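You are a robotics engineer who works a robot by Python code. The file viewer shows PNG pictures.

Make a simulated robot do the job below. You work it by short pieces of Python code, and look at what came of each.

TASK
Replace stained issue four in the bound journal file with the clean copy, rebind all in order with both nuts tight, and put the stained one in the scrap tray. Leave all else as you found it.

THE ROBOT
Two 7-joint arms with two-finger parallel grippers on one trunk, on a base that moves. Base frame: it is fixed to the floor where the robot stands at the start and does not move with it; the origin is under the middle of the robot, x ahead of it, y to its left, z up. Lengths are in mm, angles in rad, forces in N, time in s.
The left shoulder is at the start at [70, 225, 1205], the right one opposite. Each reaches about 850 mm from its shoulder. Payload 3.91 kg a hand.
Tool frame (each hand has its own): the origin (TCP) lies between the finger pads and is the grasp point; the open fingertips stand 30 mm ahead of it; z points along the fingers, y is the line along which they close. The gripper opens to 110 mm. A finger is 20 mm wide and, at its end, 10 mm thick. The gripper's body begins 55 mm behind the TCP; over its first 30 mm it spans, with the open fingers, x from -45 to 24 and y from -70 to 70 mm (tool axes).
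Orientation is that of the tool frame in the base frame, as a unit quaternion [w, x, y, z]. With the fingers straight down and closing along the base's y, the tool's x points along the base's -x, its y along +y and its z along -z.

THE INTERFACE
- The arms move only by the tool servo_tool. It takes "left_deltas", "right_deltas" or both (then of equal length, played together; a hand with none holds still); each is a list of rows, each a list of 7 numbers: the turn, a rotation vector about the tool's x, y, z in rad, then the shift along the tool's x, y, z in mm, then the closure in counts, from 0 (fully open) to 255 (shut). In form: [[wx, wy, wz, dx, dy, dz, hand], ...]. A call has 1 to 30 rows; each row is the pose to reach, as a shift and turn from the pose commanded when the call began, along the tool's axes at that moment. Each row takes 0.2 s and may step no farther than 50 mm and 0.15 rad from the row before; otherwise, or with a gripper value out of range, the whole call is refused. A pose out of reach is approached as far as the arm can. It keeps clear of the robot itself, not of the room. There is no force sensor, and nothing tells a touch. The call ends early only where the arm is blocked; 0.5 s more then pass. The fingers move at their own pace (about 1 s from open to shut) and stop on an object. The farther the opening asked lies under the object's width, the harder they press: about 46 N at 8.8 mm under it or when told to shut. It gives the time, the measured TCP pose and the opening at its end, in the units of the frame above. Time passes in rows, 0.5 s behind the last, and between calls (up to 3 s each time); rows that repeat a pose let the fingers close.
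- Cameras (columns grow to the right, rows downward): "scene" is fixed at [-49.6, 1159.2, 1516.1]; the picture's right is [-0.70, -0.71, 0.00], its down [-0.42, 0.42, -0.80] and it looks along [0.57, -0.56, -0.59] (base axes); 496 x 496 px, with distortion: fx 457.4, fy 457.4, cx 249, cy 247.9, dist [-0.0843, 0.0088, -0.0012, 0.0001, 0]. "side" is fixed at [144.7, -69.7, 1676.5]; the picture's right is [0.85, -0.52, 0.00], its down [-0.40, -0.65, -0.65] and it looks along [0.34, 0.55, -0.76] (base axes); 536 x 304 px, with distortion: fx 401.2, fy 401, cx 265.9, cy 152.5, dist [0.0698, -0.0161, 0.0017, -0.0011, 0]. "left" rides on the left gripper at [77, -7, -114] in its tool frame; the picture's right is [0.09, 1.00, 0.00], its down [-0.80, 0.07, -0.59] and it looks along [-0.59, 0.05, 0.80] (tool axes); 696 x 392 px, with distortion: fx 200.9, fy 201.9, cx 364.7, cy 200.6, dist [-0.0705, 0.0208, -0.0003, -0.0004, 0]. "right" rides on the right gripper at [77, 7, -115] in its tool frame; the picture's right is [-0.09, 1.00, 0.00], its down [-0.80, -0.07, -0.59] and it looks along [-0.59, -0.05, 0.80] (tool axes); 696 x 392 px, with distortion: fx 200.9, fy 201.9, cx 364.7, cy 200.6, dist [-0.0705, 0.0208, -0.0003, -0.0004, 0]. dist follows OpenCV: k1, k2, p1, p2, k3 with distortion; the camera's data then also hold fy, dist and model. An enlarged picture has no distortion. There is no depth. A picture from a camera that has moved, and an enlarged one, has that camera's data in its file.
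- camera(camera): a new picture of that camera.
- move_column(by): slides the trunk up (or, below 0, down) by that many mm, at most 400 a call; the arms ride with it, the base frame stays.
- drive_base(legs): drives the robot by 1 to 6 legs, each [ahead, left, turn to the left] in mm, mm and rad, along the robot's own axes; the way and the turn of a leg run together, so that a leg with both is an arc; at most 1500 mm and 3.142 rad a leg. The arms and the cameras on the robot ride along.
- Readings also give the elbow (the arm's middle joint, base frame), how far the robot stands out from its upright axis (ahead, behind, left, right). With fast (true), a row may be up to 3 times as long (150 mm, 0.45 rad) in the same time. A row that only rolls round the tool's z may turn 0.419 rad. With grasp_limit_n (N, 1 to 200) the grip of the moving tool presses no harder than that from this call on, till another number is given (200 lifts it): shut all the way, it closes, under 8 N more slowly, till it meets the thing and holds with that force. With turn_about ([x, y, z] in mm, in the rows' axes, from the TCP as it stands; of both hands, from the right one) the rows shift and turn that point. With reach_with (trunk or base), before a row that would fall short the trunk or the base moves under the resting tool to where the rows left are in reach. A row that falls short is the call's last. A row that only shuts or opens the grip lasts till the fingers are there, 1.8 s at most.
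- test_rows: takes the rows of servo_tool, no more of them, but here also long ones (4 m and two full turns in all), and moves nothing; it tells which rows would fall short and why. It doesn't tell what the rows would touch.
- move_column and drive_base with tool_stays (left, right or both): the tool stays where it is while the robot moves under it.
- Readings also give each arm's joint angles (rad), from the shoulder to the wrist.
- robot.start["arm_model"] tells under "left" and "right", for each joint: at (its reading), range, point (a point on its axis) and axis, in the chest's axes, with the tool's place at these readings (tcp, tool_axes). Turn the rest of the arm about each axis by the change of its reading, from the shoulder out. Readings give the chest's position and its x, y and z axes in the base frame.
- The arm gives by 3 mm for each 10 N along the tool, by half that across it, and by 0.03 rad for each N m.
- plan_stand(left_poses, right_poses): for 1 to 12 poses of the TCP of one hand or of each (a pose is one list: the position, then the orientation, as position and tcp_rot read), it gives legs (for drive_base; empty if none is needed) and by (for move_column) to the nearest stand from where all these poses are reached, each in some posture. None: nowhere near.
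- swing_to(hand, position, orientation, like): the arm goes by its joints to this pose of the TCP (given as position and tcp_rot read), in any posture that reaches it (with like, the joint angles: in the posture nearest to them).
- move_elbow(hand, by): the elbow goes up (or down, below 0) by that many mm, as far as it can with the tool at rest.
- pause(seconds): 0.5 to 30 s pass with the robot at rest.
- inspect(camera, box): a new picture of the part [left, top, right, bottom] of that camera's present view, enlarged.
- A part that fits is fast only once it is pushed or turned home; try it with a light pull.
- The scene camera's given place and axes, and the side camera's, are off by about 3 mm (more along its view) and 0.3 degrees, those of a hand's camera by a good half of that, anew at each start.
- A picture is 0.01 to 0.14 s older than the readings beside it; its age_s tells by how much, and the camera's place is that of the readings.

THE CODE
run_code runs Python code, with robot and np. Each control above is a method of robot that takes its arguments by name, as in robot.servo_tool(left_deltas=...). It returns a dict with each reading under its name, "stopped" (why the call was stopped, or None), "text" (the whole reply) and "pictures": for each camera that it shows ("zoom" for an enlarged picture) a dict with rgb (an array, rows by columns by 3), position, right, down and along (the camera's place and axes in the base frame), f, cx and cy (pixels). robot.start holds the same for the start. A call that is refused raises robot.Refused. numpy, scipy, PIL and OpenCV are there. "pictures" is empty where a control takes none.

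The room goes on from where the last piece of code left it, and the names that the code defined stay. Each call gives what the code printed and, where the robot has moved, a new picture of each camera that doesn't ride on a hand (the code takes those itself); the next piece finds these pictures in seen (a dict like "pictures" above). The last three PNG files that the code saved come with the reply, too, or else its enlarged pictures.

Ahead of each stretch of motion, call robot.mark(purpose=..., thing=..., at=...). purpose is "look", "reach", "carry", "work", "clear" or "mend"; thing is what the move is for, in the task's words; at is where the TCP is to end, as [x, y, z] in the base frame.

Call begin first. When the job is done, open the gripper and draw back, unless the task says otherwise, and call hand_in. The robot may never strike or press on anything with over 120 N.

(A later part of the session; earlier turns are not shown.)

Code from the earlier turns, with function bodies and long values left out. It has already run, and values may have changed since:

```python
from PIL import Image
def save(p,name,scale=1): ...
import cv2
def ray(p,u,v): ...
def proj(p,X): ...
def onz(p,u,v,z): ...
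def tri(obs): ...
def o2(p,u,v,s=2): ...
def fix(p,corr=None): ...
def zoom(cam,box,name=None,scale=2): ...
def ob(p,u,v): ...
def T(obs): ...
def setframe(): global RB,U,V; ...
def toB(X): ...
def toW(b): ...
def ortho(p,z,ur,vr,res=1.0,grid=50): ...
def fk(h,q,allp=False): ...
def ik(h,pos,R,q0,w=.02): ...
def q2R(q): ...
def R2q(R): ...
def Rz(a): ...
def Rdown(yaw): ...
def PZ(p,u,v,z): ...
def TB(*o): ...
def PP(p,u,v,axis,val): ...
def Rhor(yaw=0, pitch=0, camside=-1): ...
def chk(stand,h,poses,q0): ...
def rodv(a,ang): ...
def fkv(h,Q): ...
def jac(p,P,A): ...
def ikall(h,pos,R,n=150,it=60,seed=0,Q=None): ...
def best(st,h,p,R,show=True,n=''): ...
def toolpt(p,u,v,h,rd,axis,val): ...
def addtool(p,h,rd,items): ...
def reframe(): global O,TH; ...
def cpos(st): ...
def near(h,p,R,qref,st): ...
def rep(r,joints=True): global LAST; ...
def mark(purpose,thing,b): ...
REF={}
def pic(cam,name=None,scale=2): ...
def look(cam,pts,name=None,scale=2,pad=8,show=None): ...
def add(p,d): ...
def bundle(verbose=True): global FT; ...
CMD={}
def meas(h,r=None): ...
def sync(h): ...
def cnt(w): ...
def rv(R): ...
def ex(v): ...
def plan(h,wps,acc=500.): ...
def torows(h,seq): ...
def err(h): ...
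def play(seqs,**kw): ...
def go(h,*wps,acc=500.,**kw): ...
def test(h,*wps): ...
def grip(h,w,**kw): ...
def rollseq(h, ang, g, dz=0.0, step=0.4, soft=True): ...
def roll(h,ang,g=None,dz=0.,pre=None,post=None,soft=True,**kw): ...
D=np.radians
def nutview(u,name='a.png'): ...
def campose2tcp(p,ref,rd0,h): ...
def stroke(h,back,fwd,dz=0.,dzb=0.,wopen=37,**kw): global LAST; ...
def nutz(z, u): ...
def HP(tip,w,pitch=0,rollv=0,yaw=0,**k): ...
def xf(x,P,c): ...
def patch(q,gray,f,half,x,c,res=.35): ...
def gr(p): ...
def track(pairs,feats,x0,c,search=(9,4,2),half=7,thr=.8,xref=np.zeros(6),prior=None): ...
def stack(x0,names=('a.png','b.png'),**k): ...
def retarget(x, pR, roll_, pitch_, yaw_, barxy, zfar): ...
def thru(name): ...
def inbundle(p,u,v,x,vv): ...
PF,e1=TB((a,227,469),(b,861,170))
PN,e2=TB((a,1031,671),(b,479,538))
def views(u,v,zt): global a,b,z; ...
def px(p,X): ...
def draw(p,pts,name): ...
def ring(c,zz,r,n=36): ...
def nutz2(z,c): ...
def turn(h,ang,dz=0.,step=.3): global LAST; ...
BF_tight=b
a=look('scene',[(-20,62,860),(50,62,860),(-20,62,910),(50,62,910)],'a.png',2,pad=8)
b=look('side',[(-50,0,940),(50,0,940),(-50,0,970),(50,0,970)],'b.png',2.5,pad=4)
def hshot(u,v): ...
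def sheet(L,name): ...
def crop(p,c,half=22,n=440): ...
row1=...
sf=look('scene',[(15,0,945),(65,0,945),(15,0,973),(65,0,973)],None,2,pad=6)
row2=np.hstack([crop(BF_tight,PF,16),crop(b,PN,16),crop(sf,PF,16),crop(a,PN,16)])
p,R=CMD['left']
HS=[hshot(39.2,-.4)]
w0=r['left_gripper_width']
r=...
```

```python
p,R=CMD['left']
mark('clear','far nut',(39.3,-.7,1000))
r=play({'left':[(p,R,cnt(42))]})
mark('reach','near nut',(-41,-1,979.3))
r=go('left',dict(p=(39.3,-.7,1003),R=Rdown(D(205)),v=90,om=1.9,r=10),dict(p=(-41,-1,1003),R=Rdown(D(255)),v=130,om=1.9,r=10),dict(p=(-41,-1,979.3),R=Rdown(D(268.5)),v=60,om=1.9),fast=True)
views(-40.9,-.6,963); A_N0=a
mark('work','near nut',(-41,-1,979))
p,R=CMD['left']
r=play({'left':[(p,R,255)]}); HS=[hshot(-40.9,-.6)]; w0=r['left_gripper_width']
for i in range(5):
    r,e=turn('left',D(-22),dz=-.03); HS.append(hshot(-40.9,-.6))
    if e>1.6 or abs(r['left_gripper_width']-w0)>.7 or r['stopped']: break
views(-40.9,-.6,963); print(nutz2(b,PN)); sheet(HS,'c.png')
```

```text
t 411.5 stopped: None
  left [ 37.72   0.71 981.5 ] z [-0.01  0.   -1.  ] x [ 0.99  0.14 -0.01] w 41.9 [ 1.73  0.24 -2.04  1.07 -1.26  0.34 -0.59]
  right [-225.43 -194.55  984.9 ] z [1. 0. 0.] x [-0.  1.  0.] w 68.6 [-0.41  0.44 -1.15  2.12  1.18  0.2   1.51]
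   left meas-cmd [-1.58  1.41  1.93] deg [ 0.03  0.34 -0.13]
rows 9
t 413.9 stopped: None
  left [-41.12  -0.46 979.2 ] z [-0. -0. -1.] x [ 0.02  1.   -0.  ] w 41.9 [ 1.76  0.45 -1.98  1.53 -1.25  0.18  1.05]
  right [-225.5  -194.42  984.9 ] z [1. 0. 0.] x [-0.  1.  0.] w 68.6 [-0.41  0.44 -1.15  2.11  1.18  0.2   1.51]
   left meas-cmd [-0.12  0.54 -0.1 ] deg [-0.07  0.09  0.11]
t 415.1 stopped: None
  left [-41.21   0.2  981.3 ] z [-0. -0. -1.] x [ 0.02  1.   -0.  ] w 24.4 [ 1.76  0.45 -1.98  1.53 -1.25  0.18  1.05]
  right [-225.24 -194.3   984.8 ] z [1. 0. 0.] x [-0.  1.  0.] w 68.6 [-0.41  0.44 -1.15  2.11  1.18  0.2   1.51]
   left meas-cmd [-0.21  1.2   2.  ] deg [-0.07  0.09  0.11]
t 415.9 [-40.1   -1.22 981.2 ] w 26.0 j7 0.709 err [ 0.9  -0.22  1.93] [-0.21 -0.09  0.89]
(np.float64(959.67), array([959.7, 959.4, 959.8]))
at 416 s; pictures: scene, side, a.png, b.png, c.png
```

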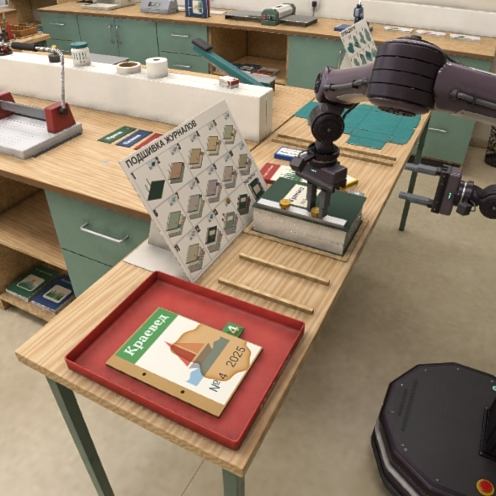

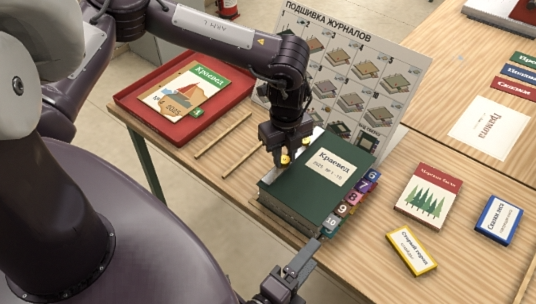

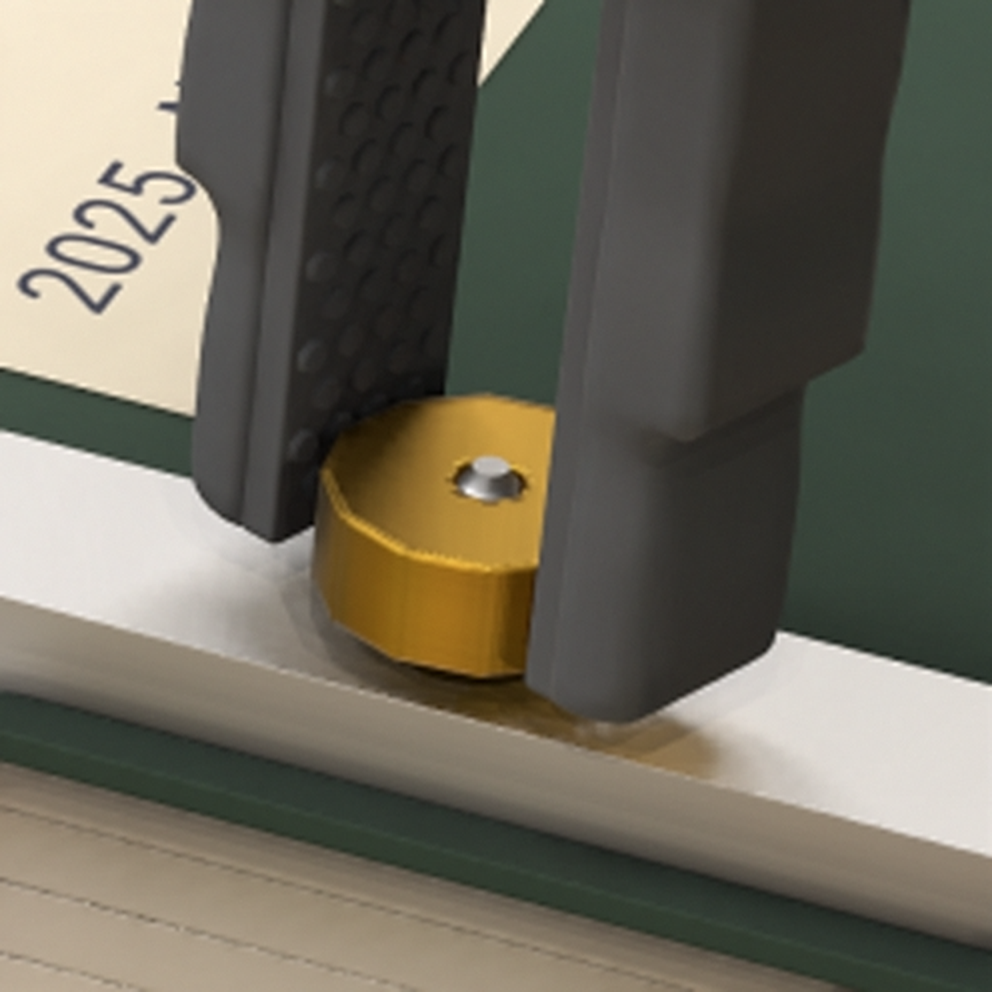

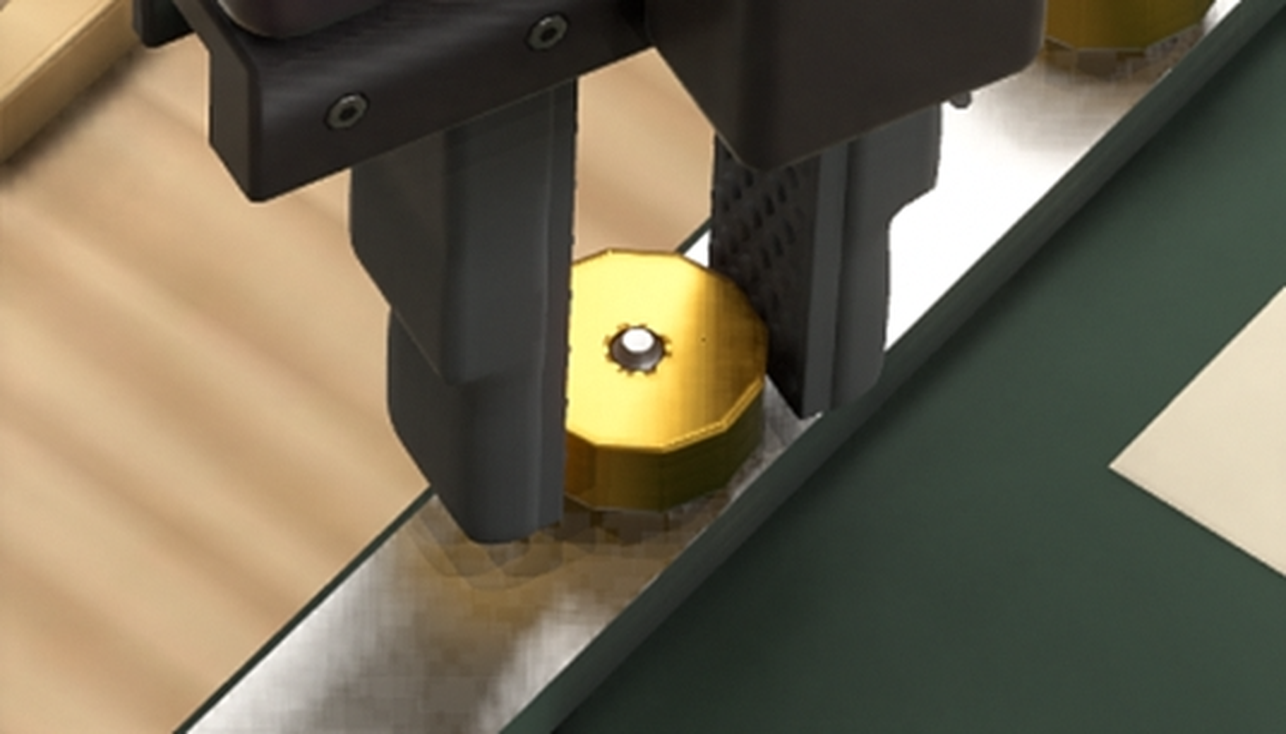

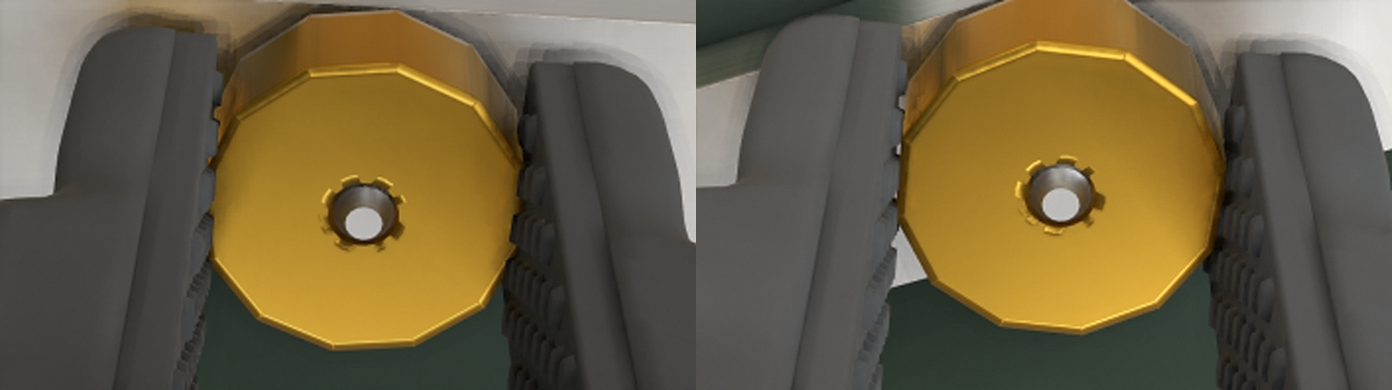

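```python
p,R=CMD['left']
end=(-170,110,1100)
wps=(dict(p=(-41,-1,1035),w=60,v=120,r=25),dict(p=end,w=100,v=200))
test('left',*wps)
mark('clear','near nut',end)
r=play({'left':[(p,R,cnt(44))]})
r=go('left',*wps)
x,a,b=stack([-1,-.8,0,0,0,0])
```

```text
every row is in reach
t 416.8 stopped: None
  left [-42.79   0.52 980.2 ] z [ 0. -0. -1.] x [ 0.4   0.92 -0.  ] w 43.6 [ 1.81  0.44 -2.04  1.55 -1.2   0.22  0.7 ]
  right [-225.4  -194.46  984.8 ] z [1. 0. 0.] x [-0.  1.  0.] w 68.6 [-0.41  0.44 -1.15  2.11  1.18  0.2   1.51]
   left meas-cmd [-1.79  1.52  0.93] deg [-0.1  -0.05  0.24]
rows 9
t 419.9 stopped: None
  left [-169.83  110.35 1101.2 ] z [-0. -0. -1.] x [ 0.4   0.92 -0.  ] w 99.9 [ 2.37  0.95 -2.2   2.19 -1.36  0.38  0.73]
  right [-225.5  -193.79  984.9 ] z [1. 0. 0.] x [-0.  1.  0.] w 68.6 [-0.41  0.44 -1.15  2.11  1.18  0.2   1.51]
   left meas-cmd [0.17 0.35 1.2 ] deg [-0.15  0.06  0.24]
  track n [15, 15] med res 0.05 shift [-1.12 -1.13 -0.92] deg(roll u,pitch v,yaw) [-0.14 -0.24  0.21]
  holes of five [-41.12  -1.27 892.01] [ 38.88  -0.98 892.35]  bar holes [-41.34  -1.15 944.41] [ 38.66  -0.85 944.75]  far edge 892.6 893.0
at 420 s; pictures: scene, side, a.png, b.png
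```

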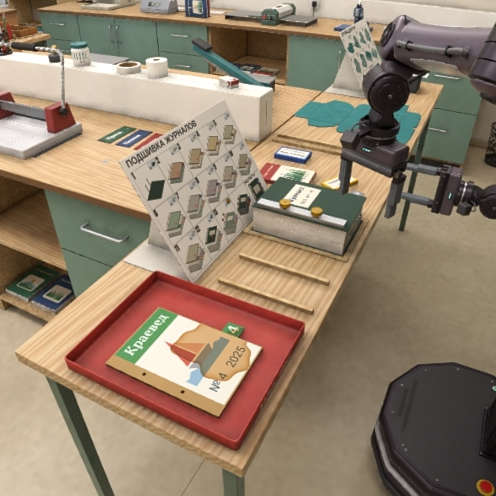

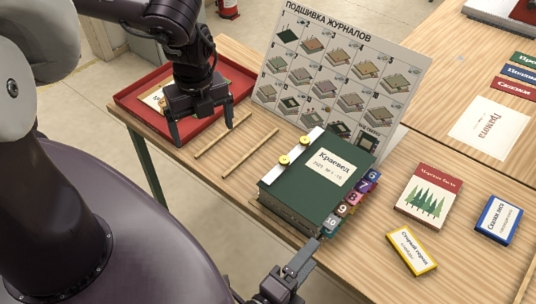

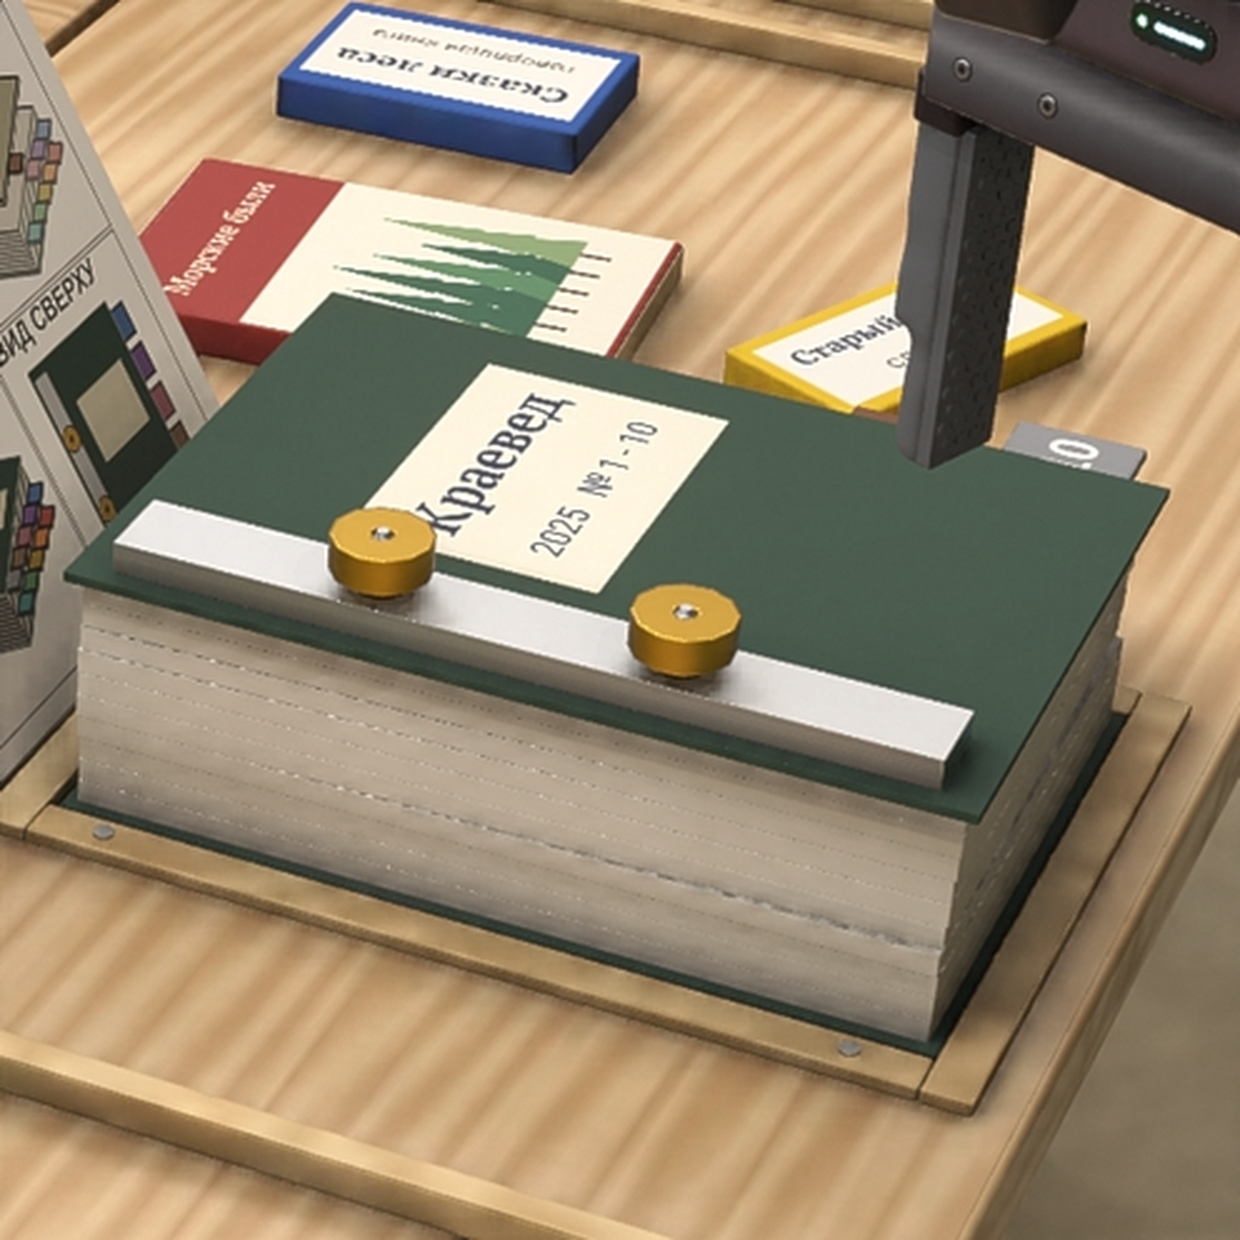

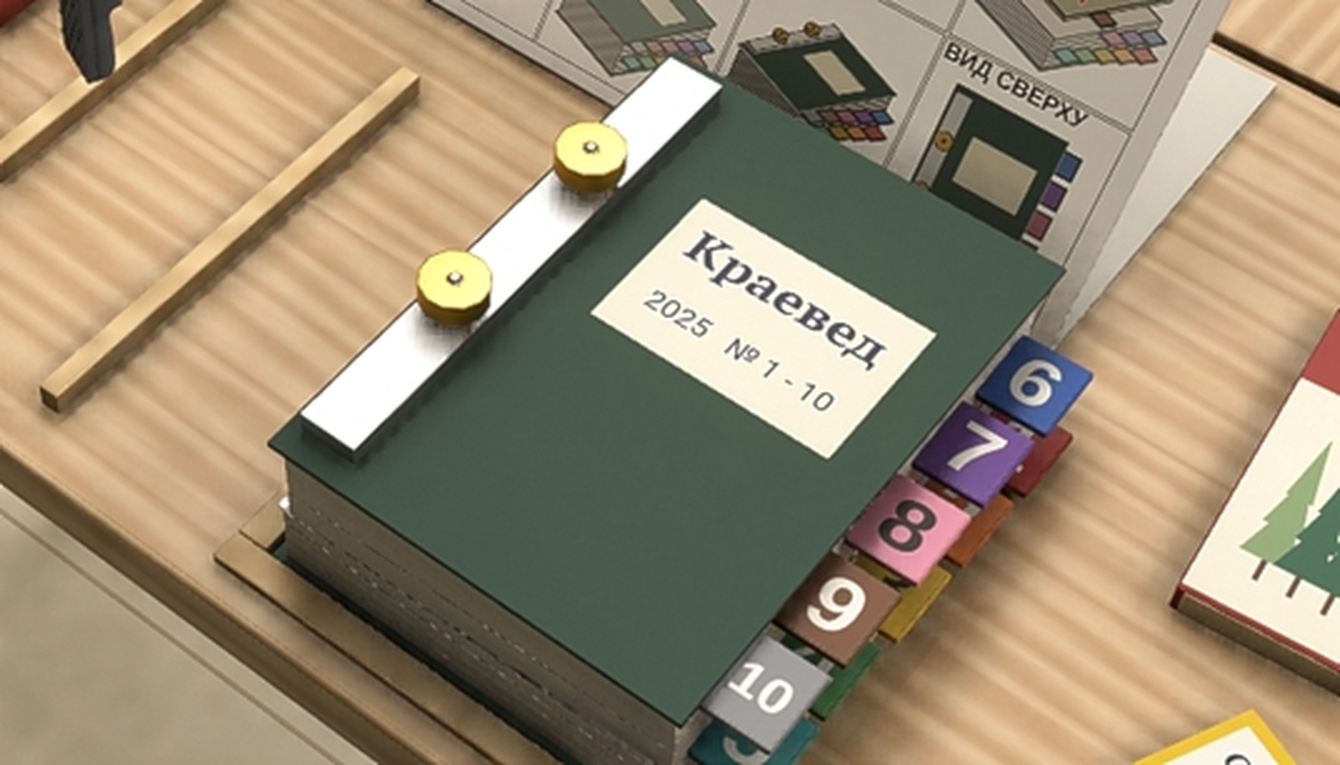

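```python
s1=pic('scene'); s2=pic('side')
def two(p,q,name,s):
    im=np.hstack([p['rgb'],q['rgb']]); Image.fromarray(im).resize((int(im.shape[1]*s),int(im.shape[0]*s)),Image.LANCZOS).save(name)
two(robot.start['pictures']['scene'],s1,'a.png',1.7); two(robot.start['pictures']['side'],s2,'b.png',1.7)
z=zoom('scene',[55,255,315,460],'c.png',2)
```

```text
at 420 s; pictures: a.png, b.png, c.png
```

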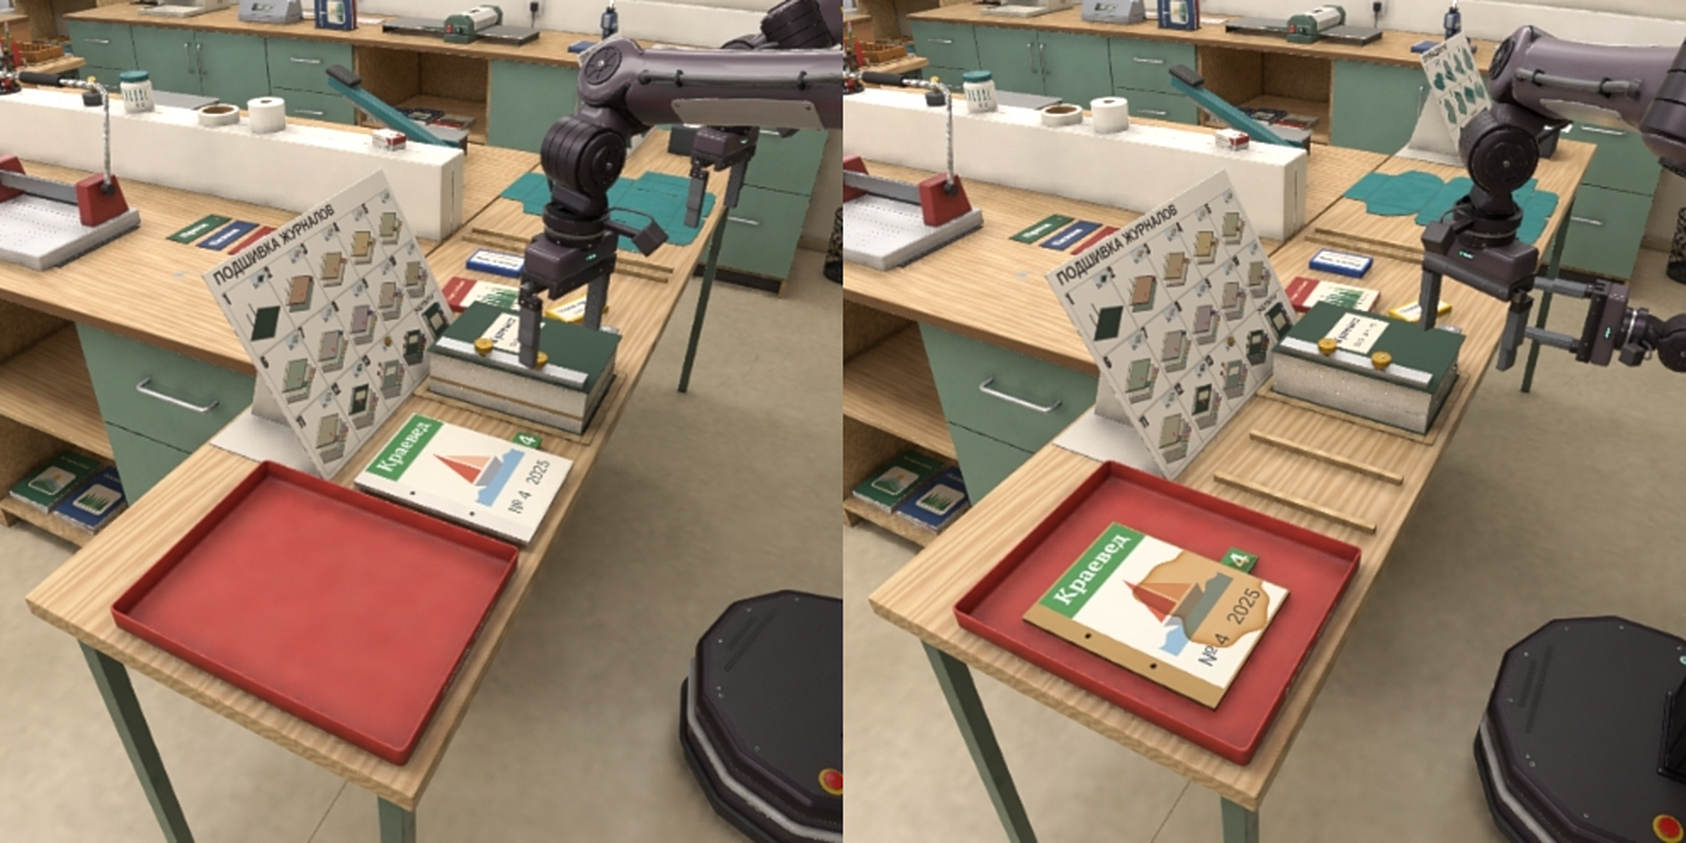

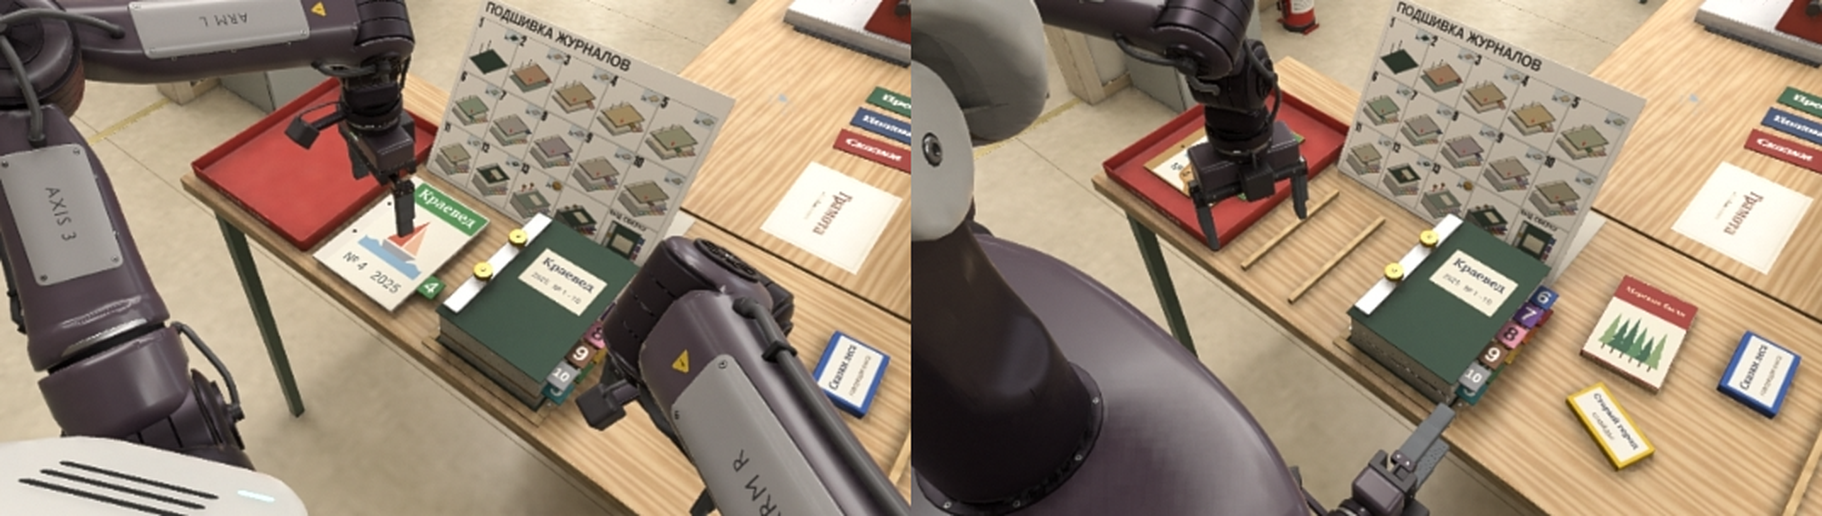

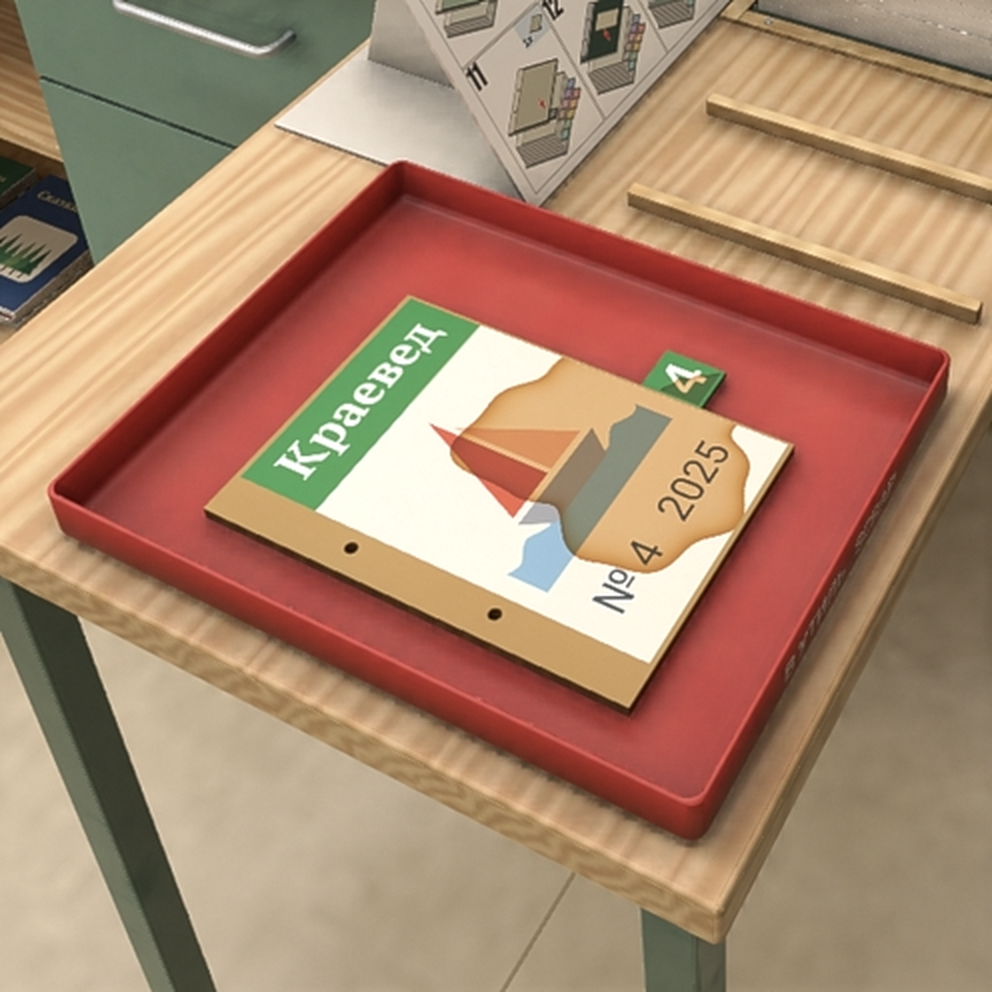

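Request:
hand_in()

```text
Handed in.
```

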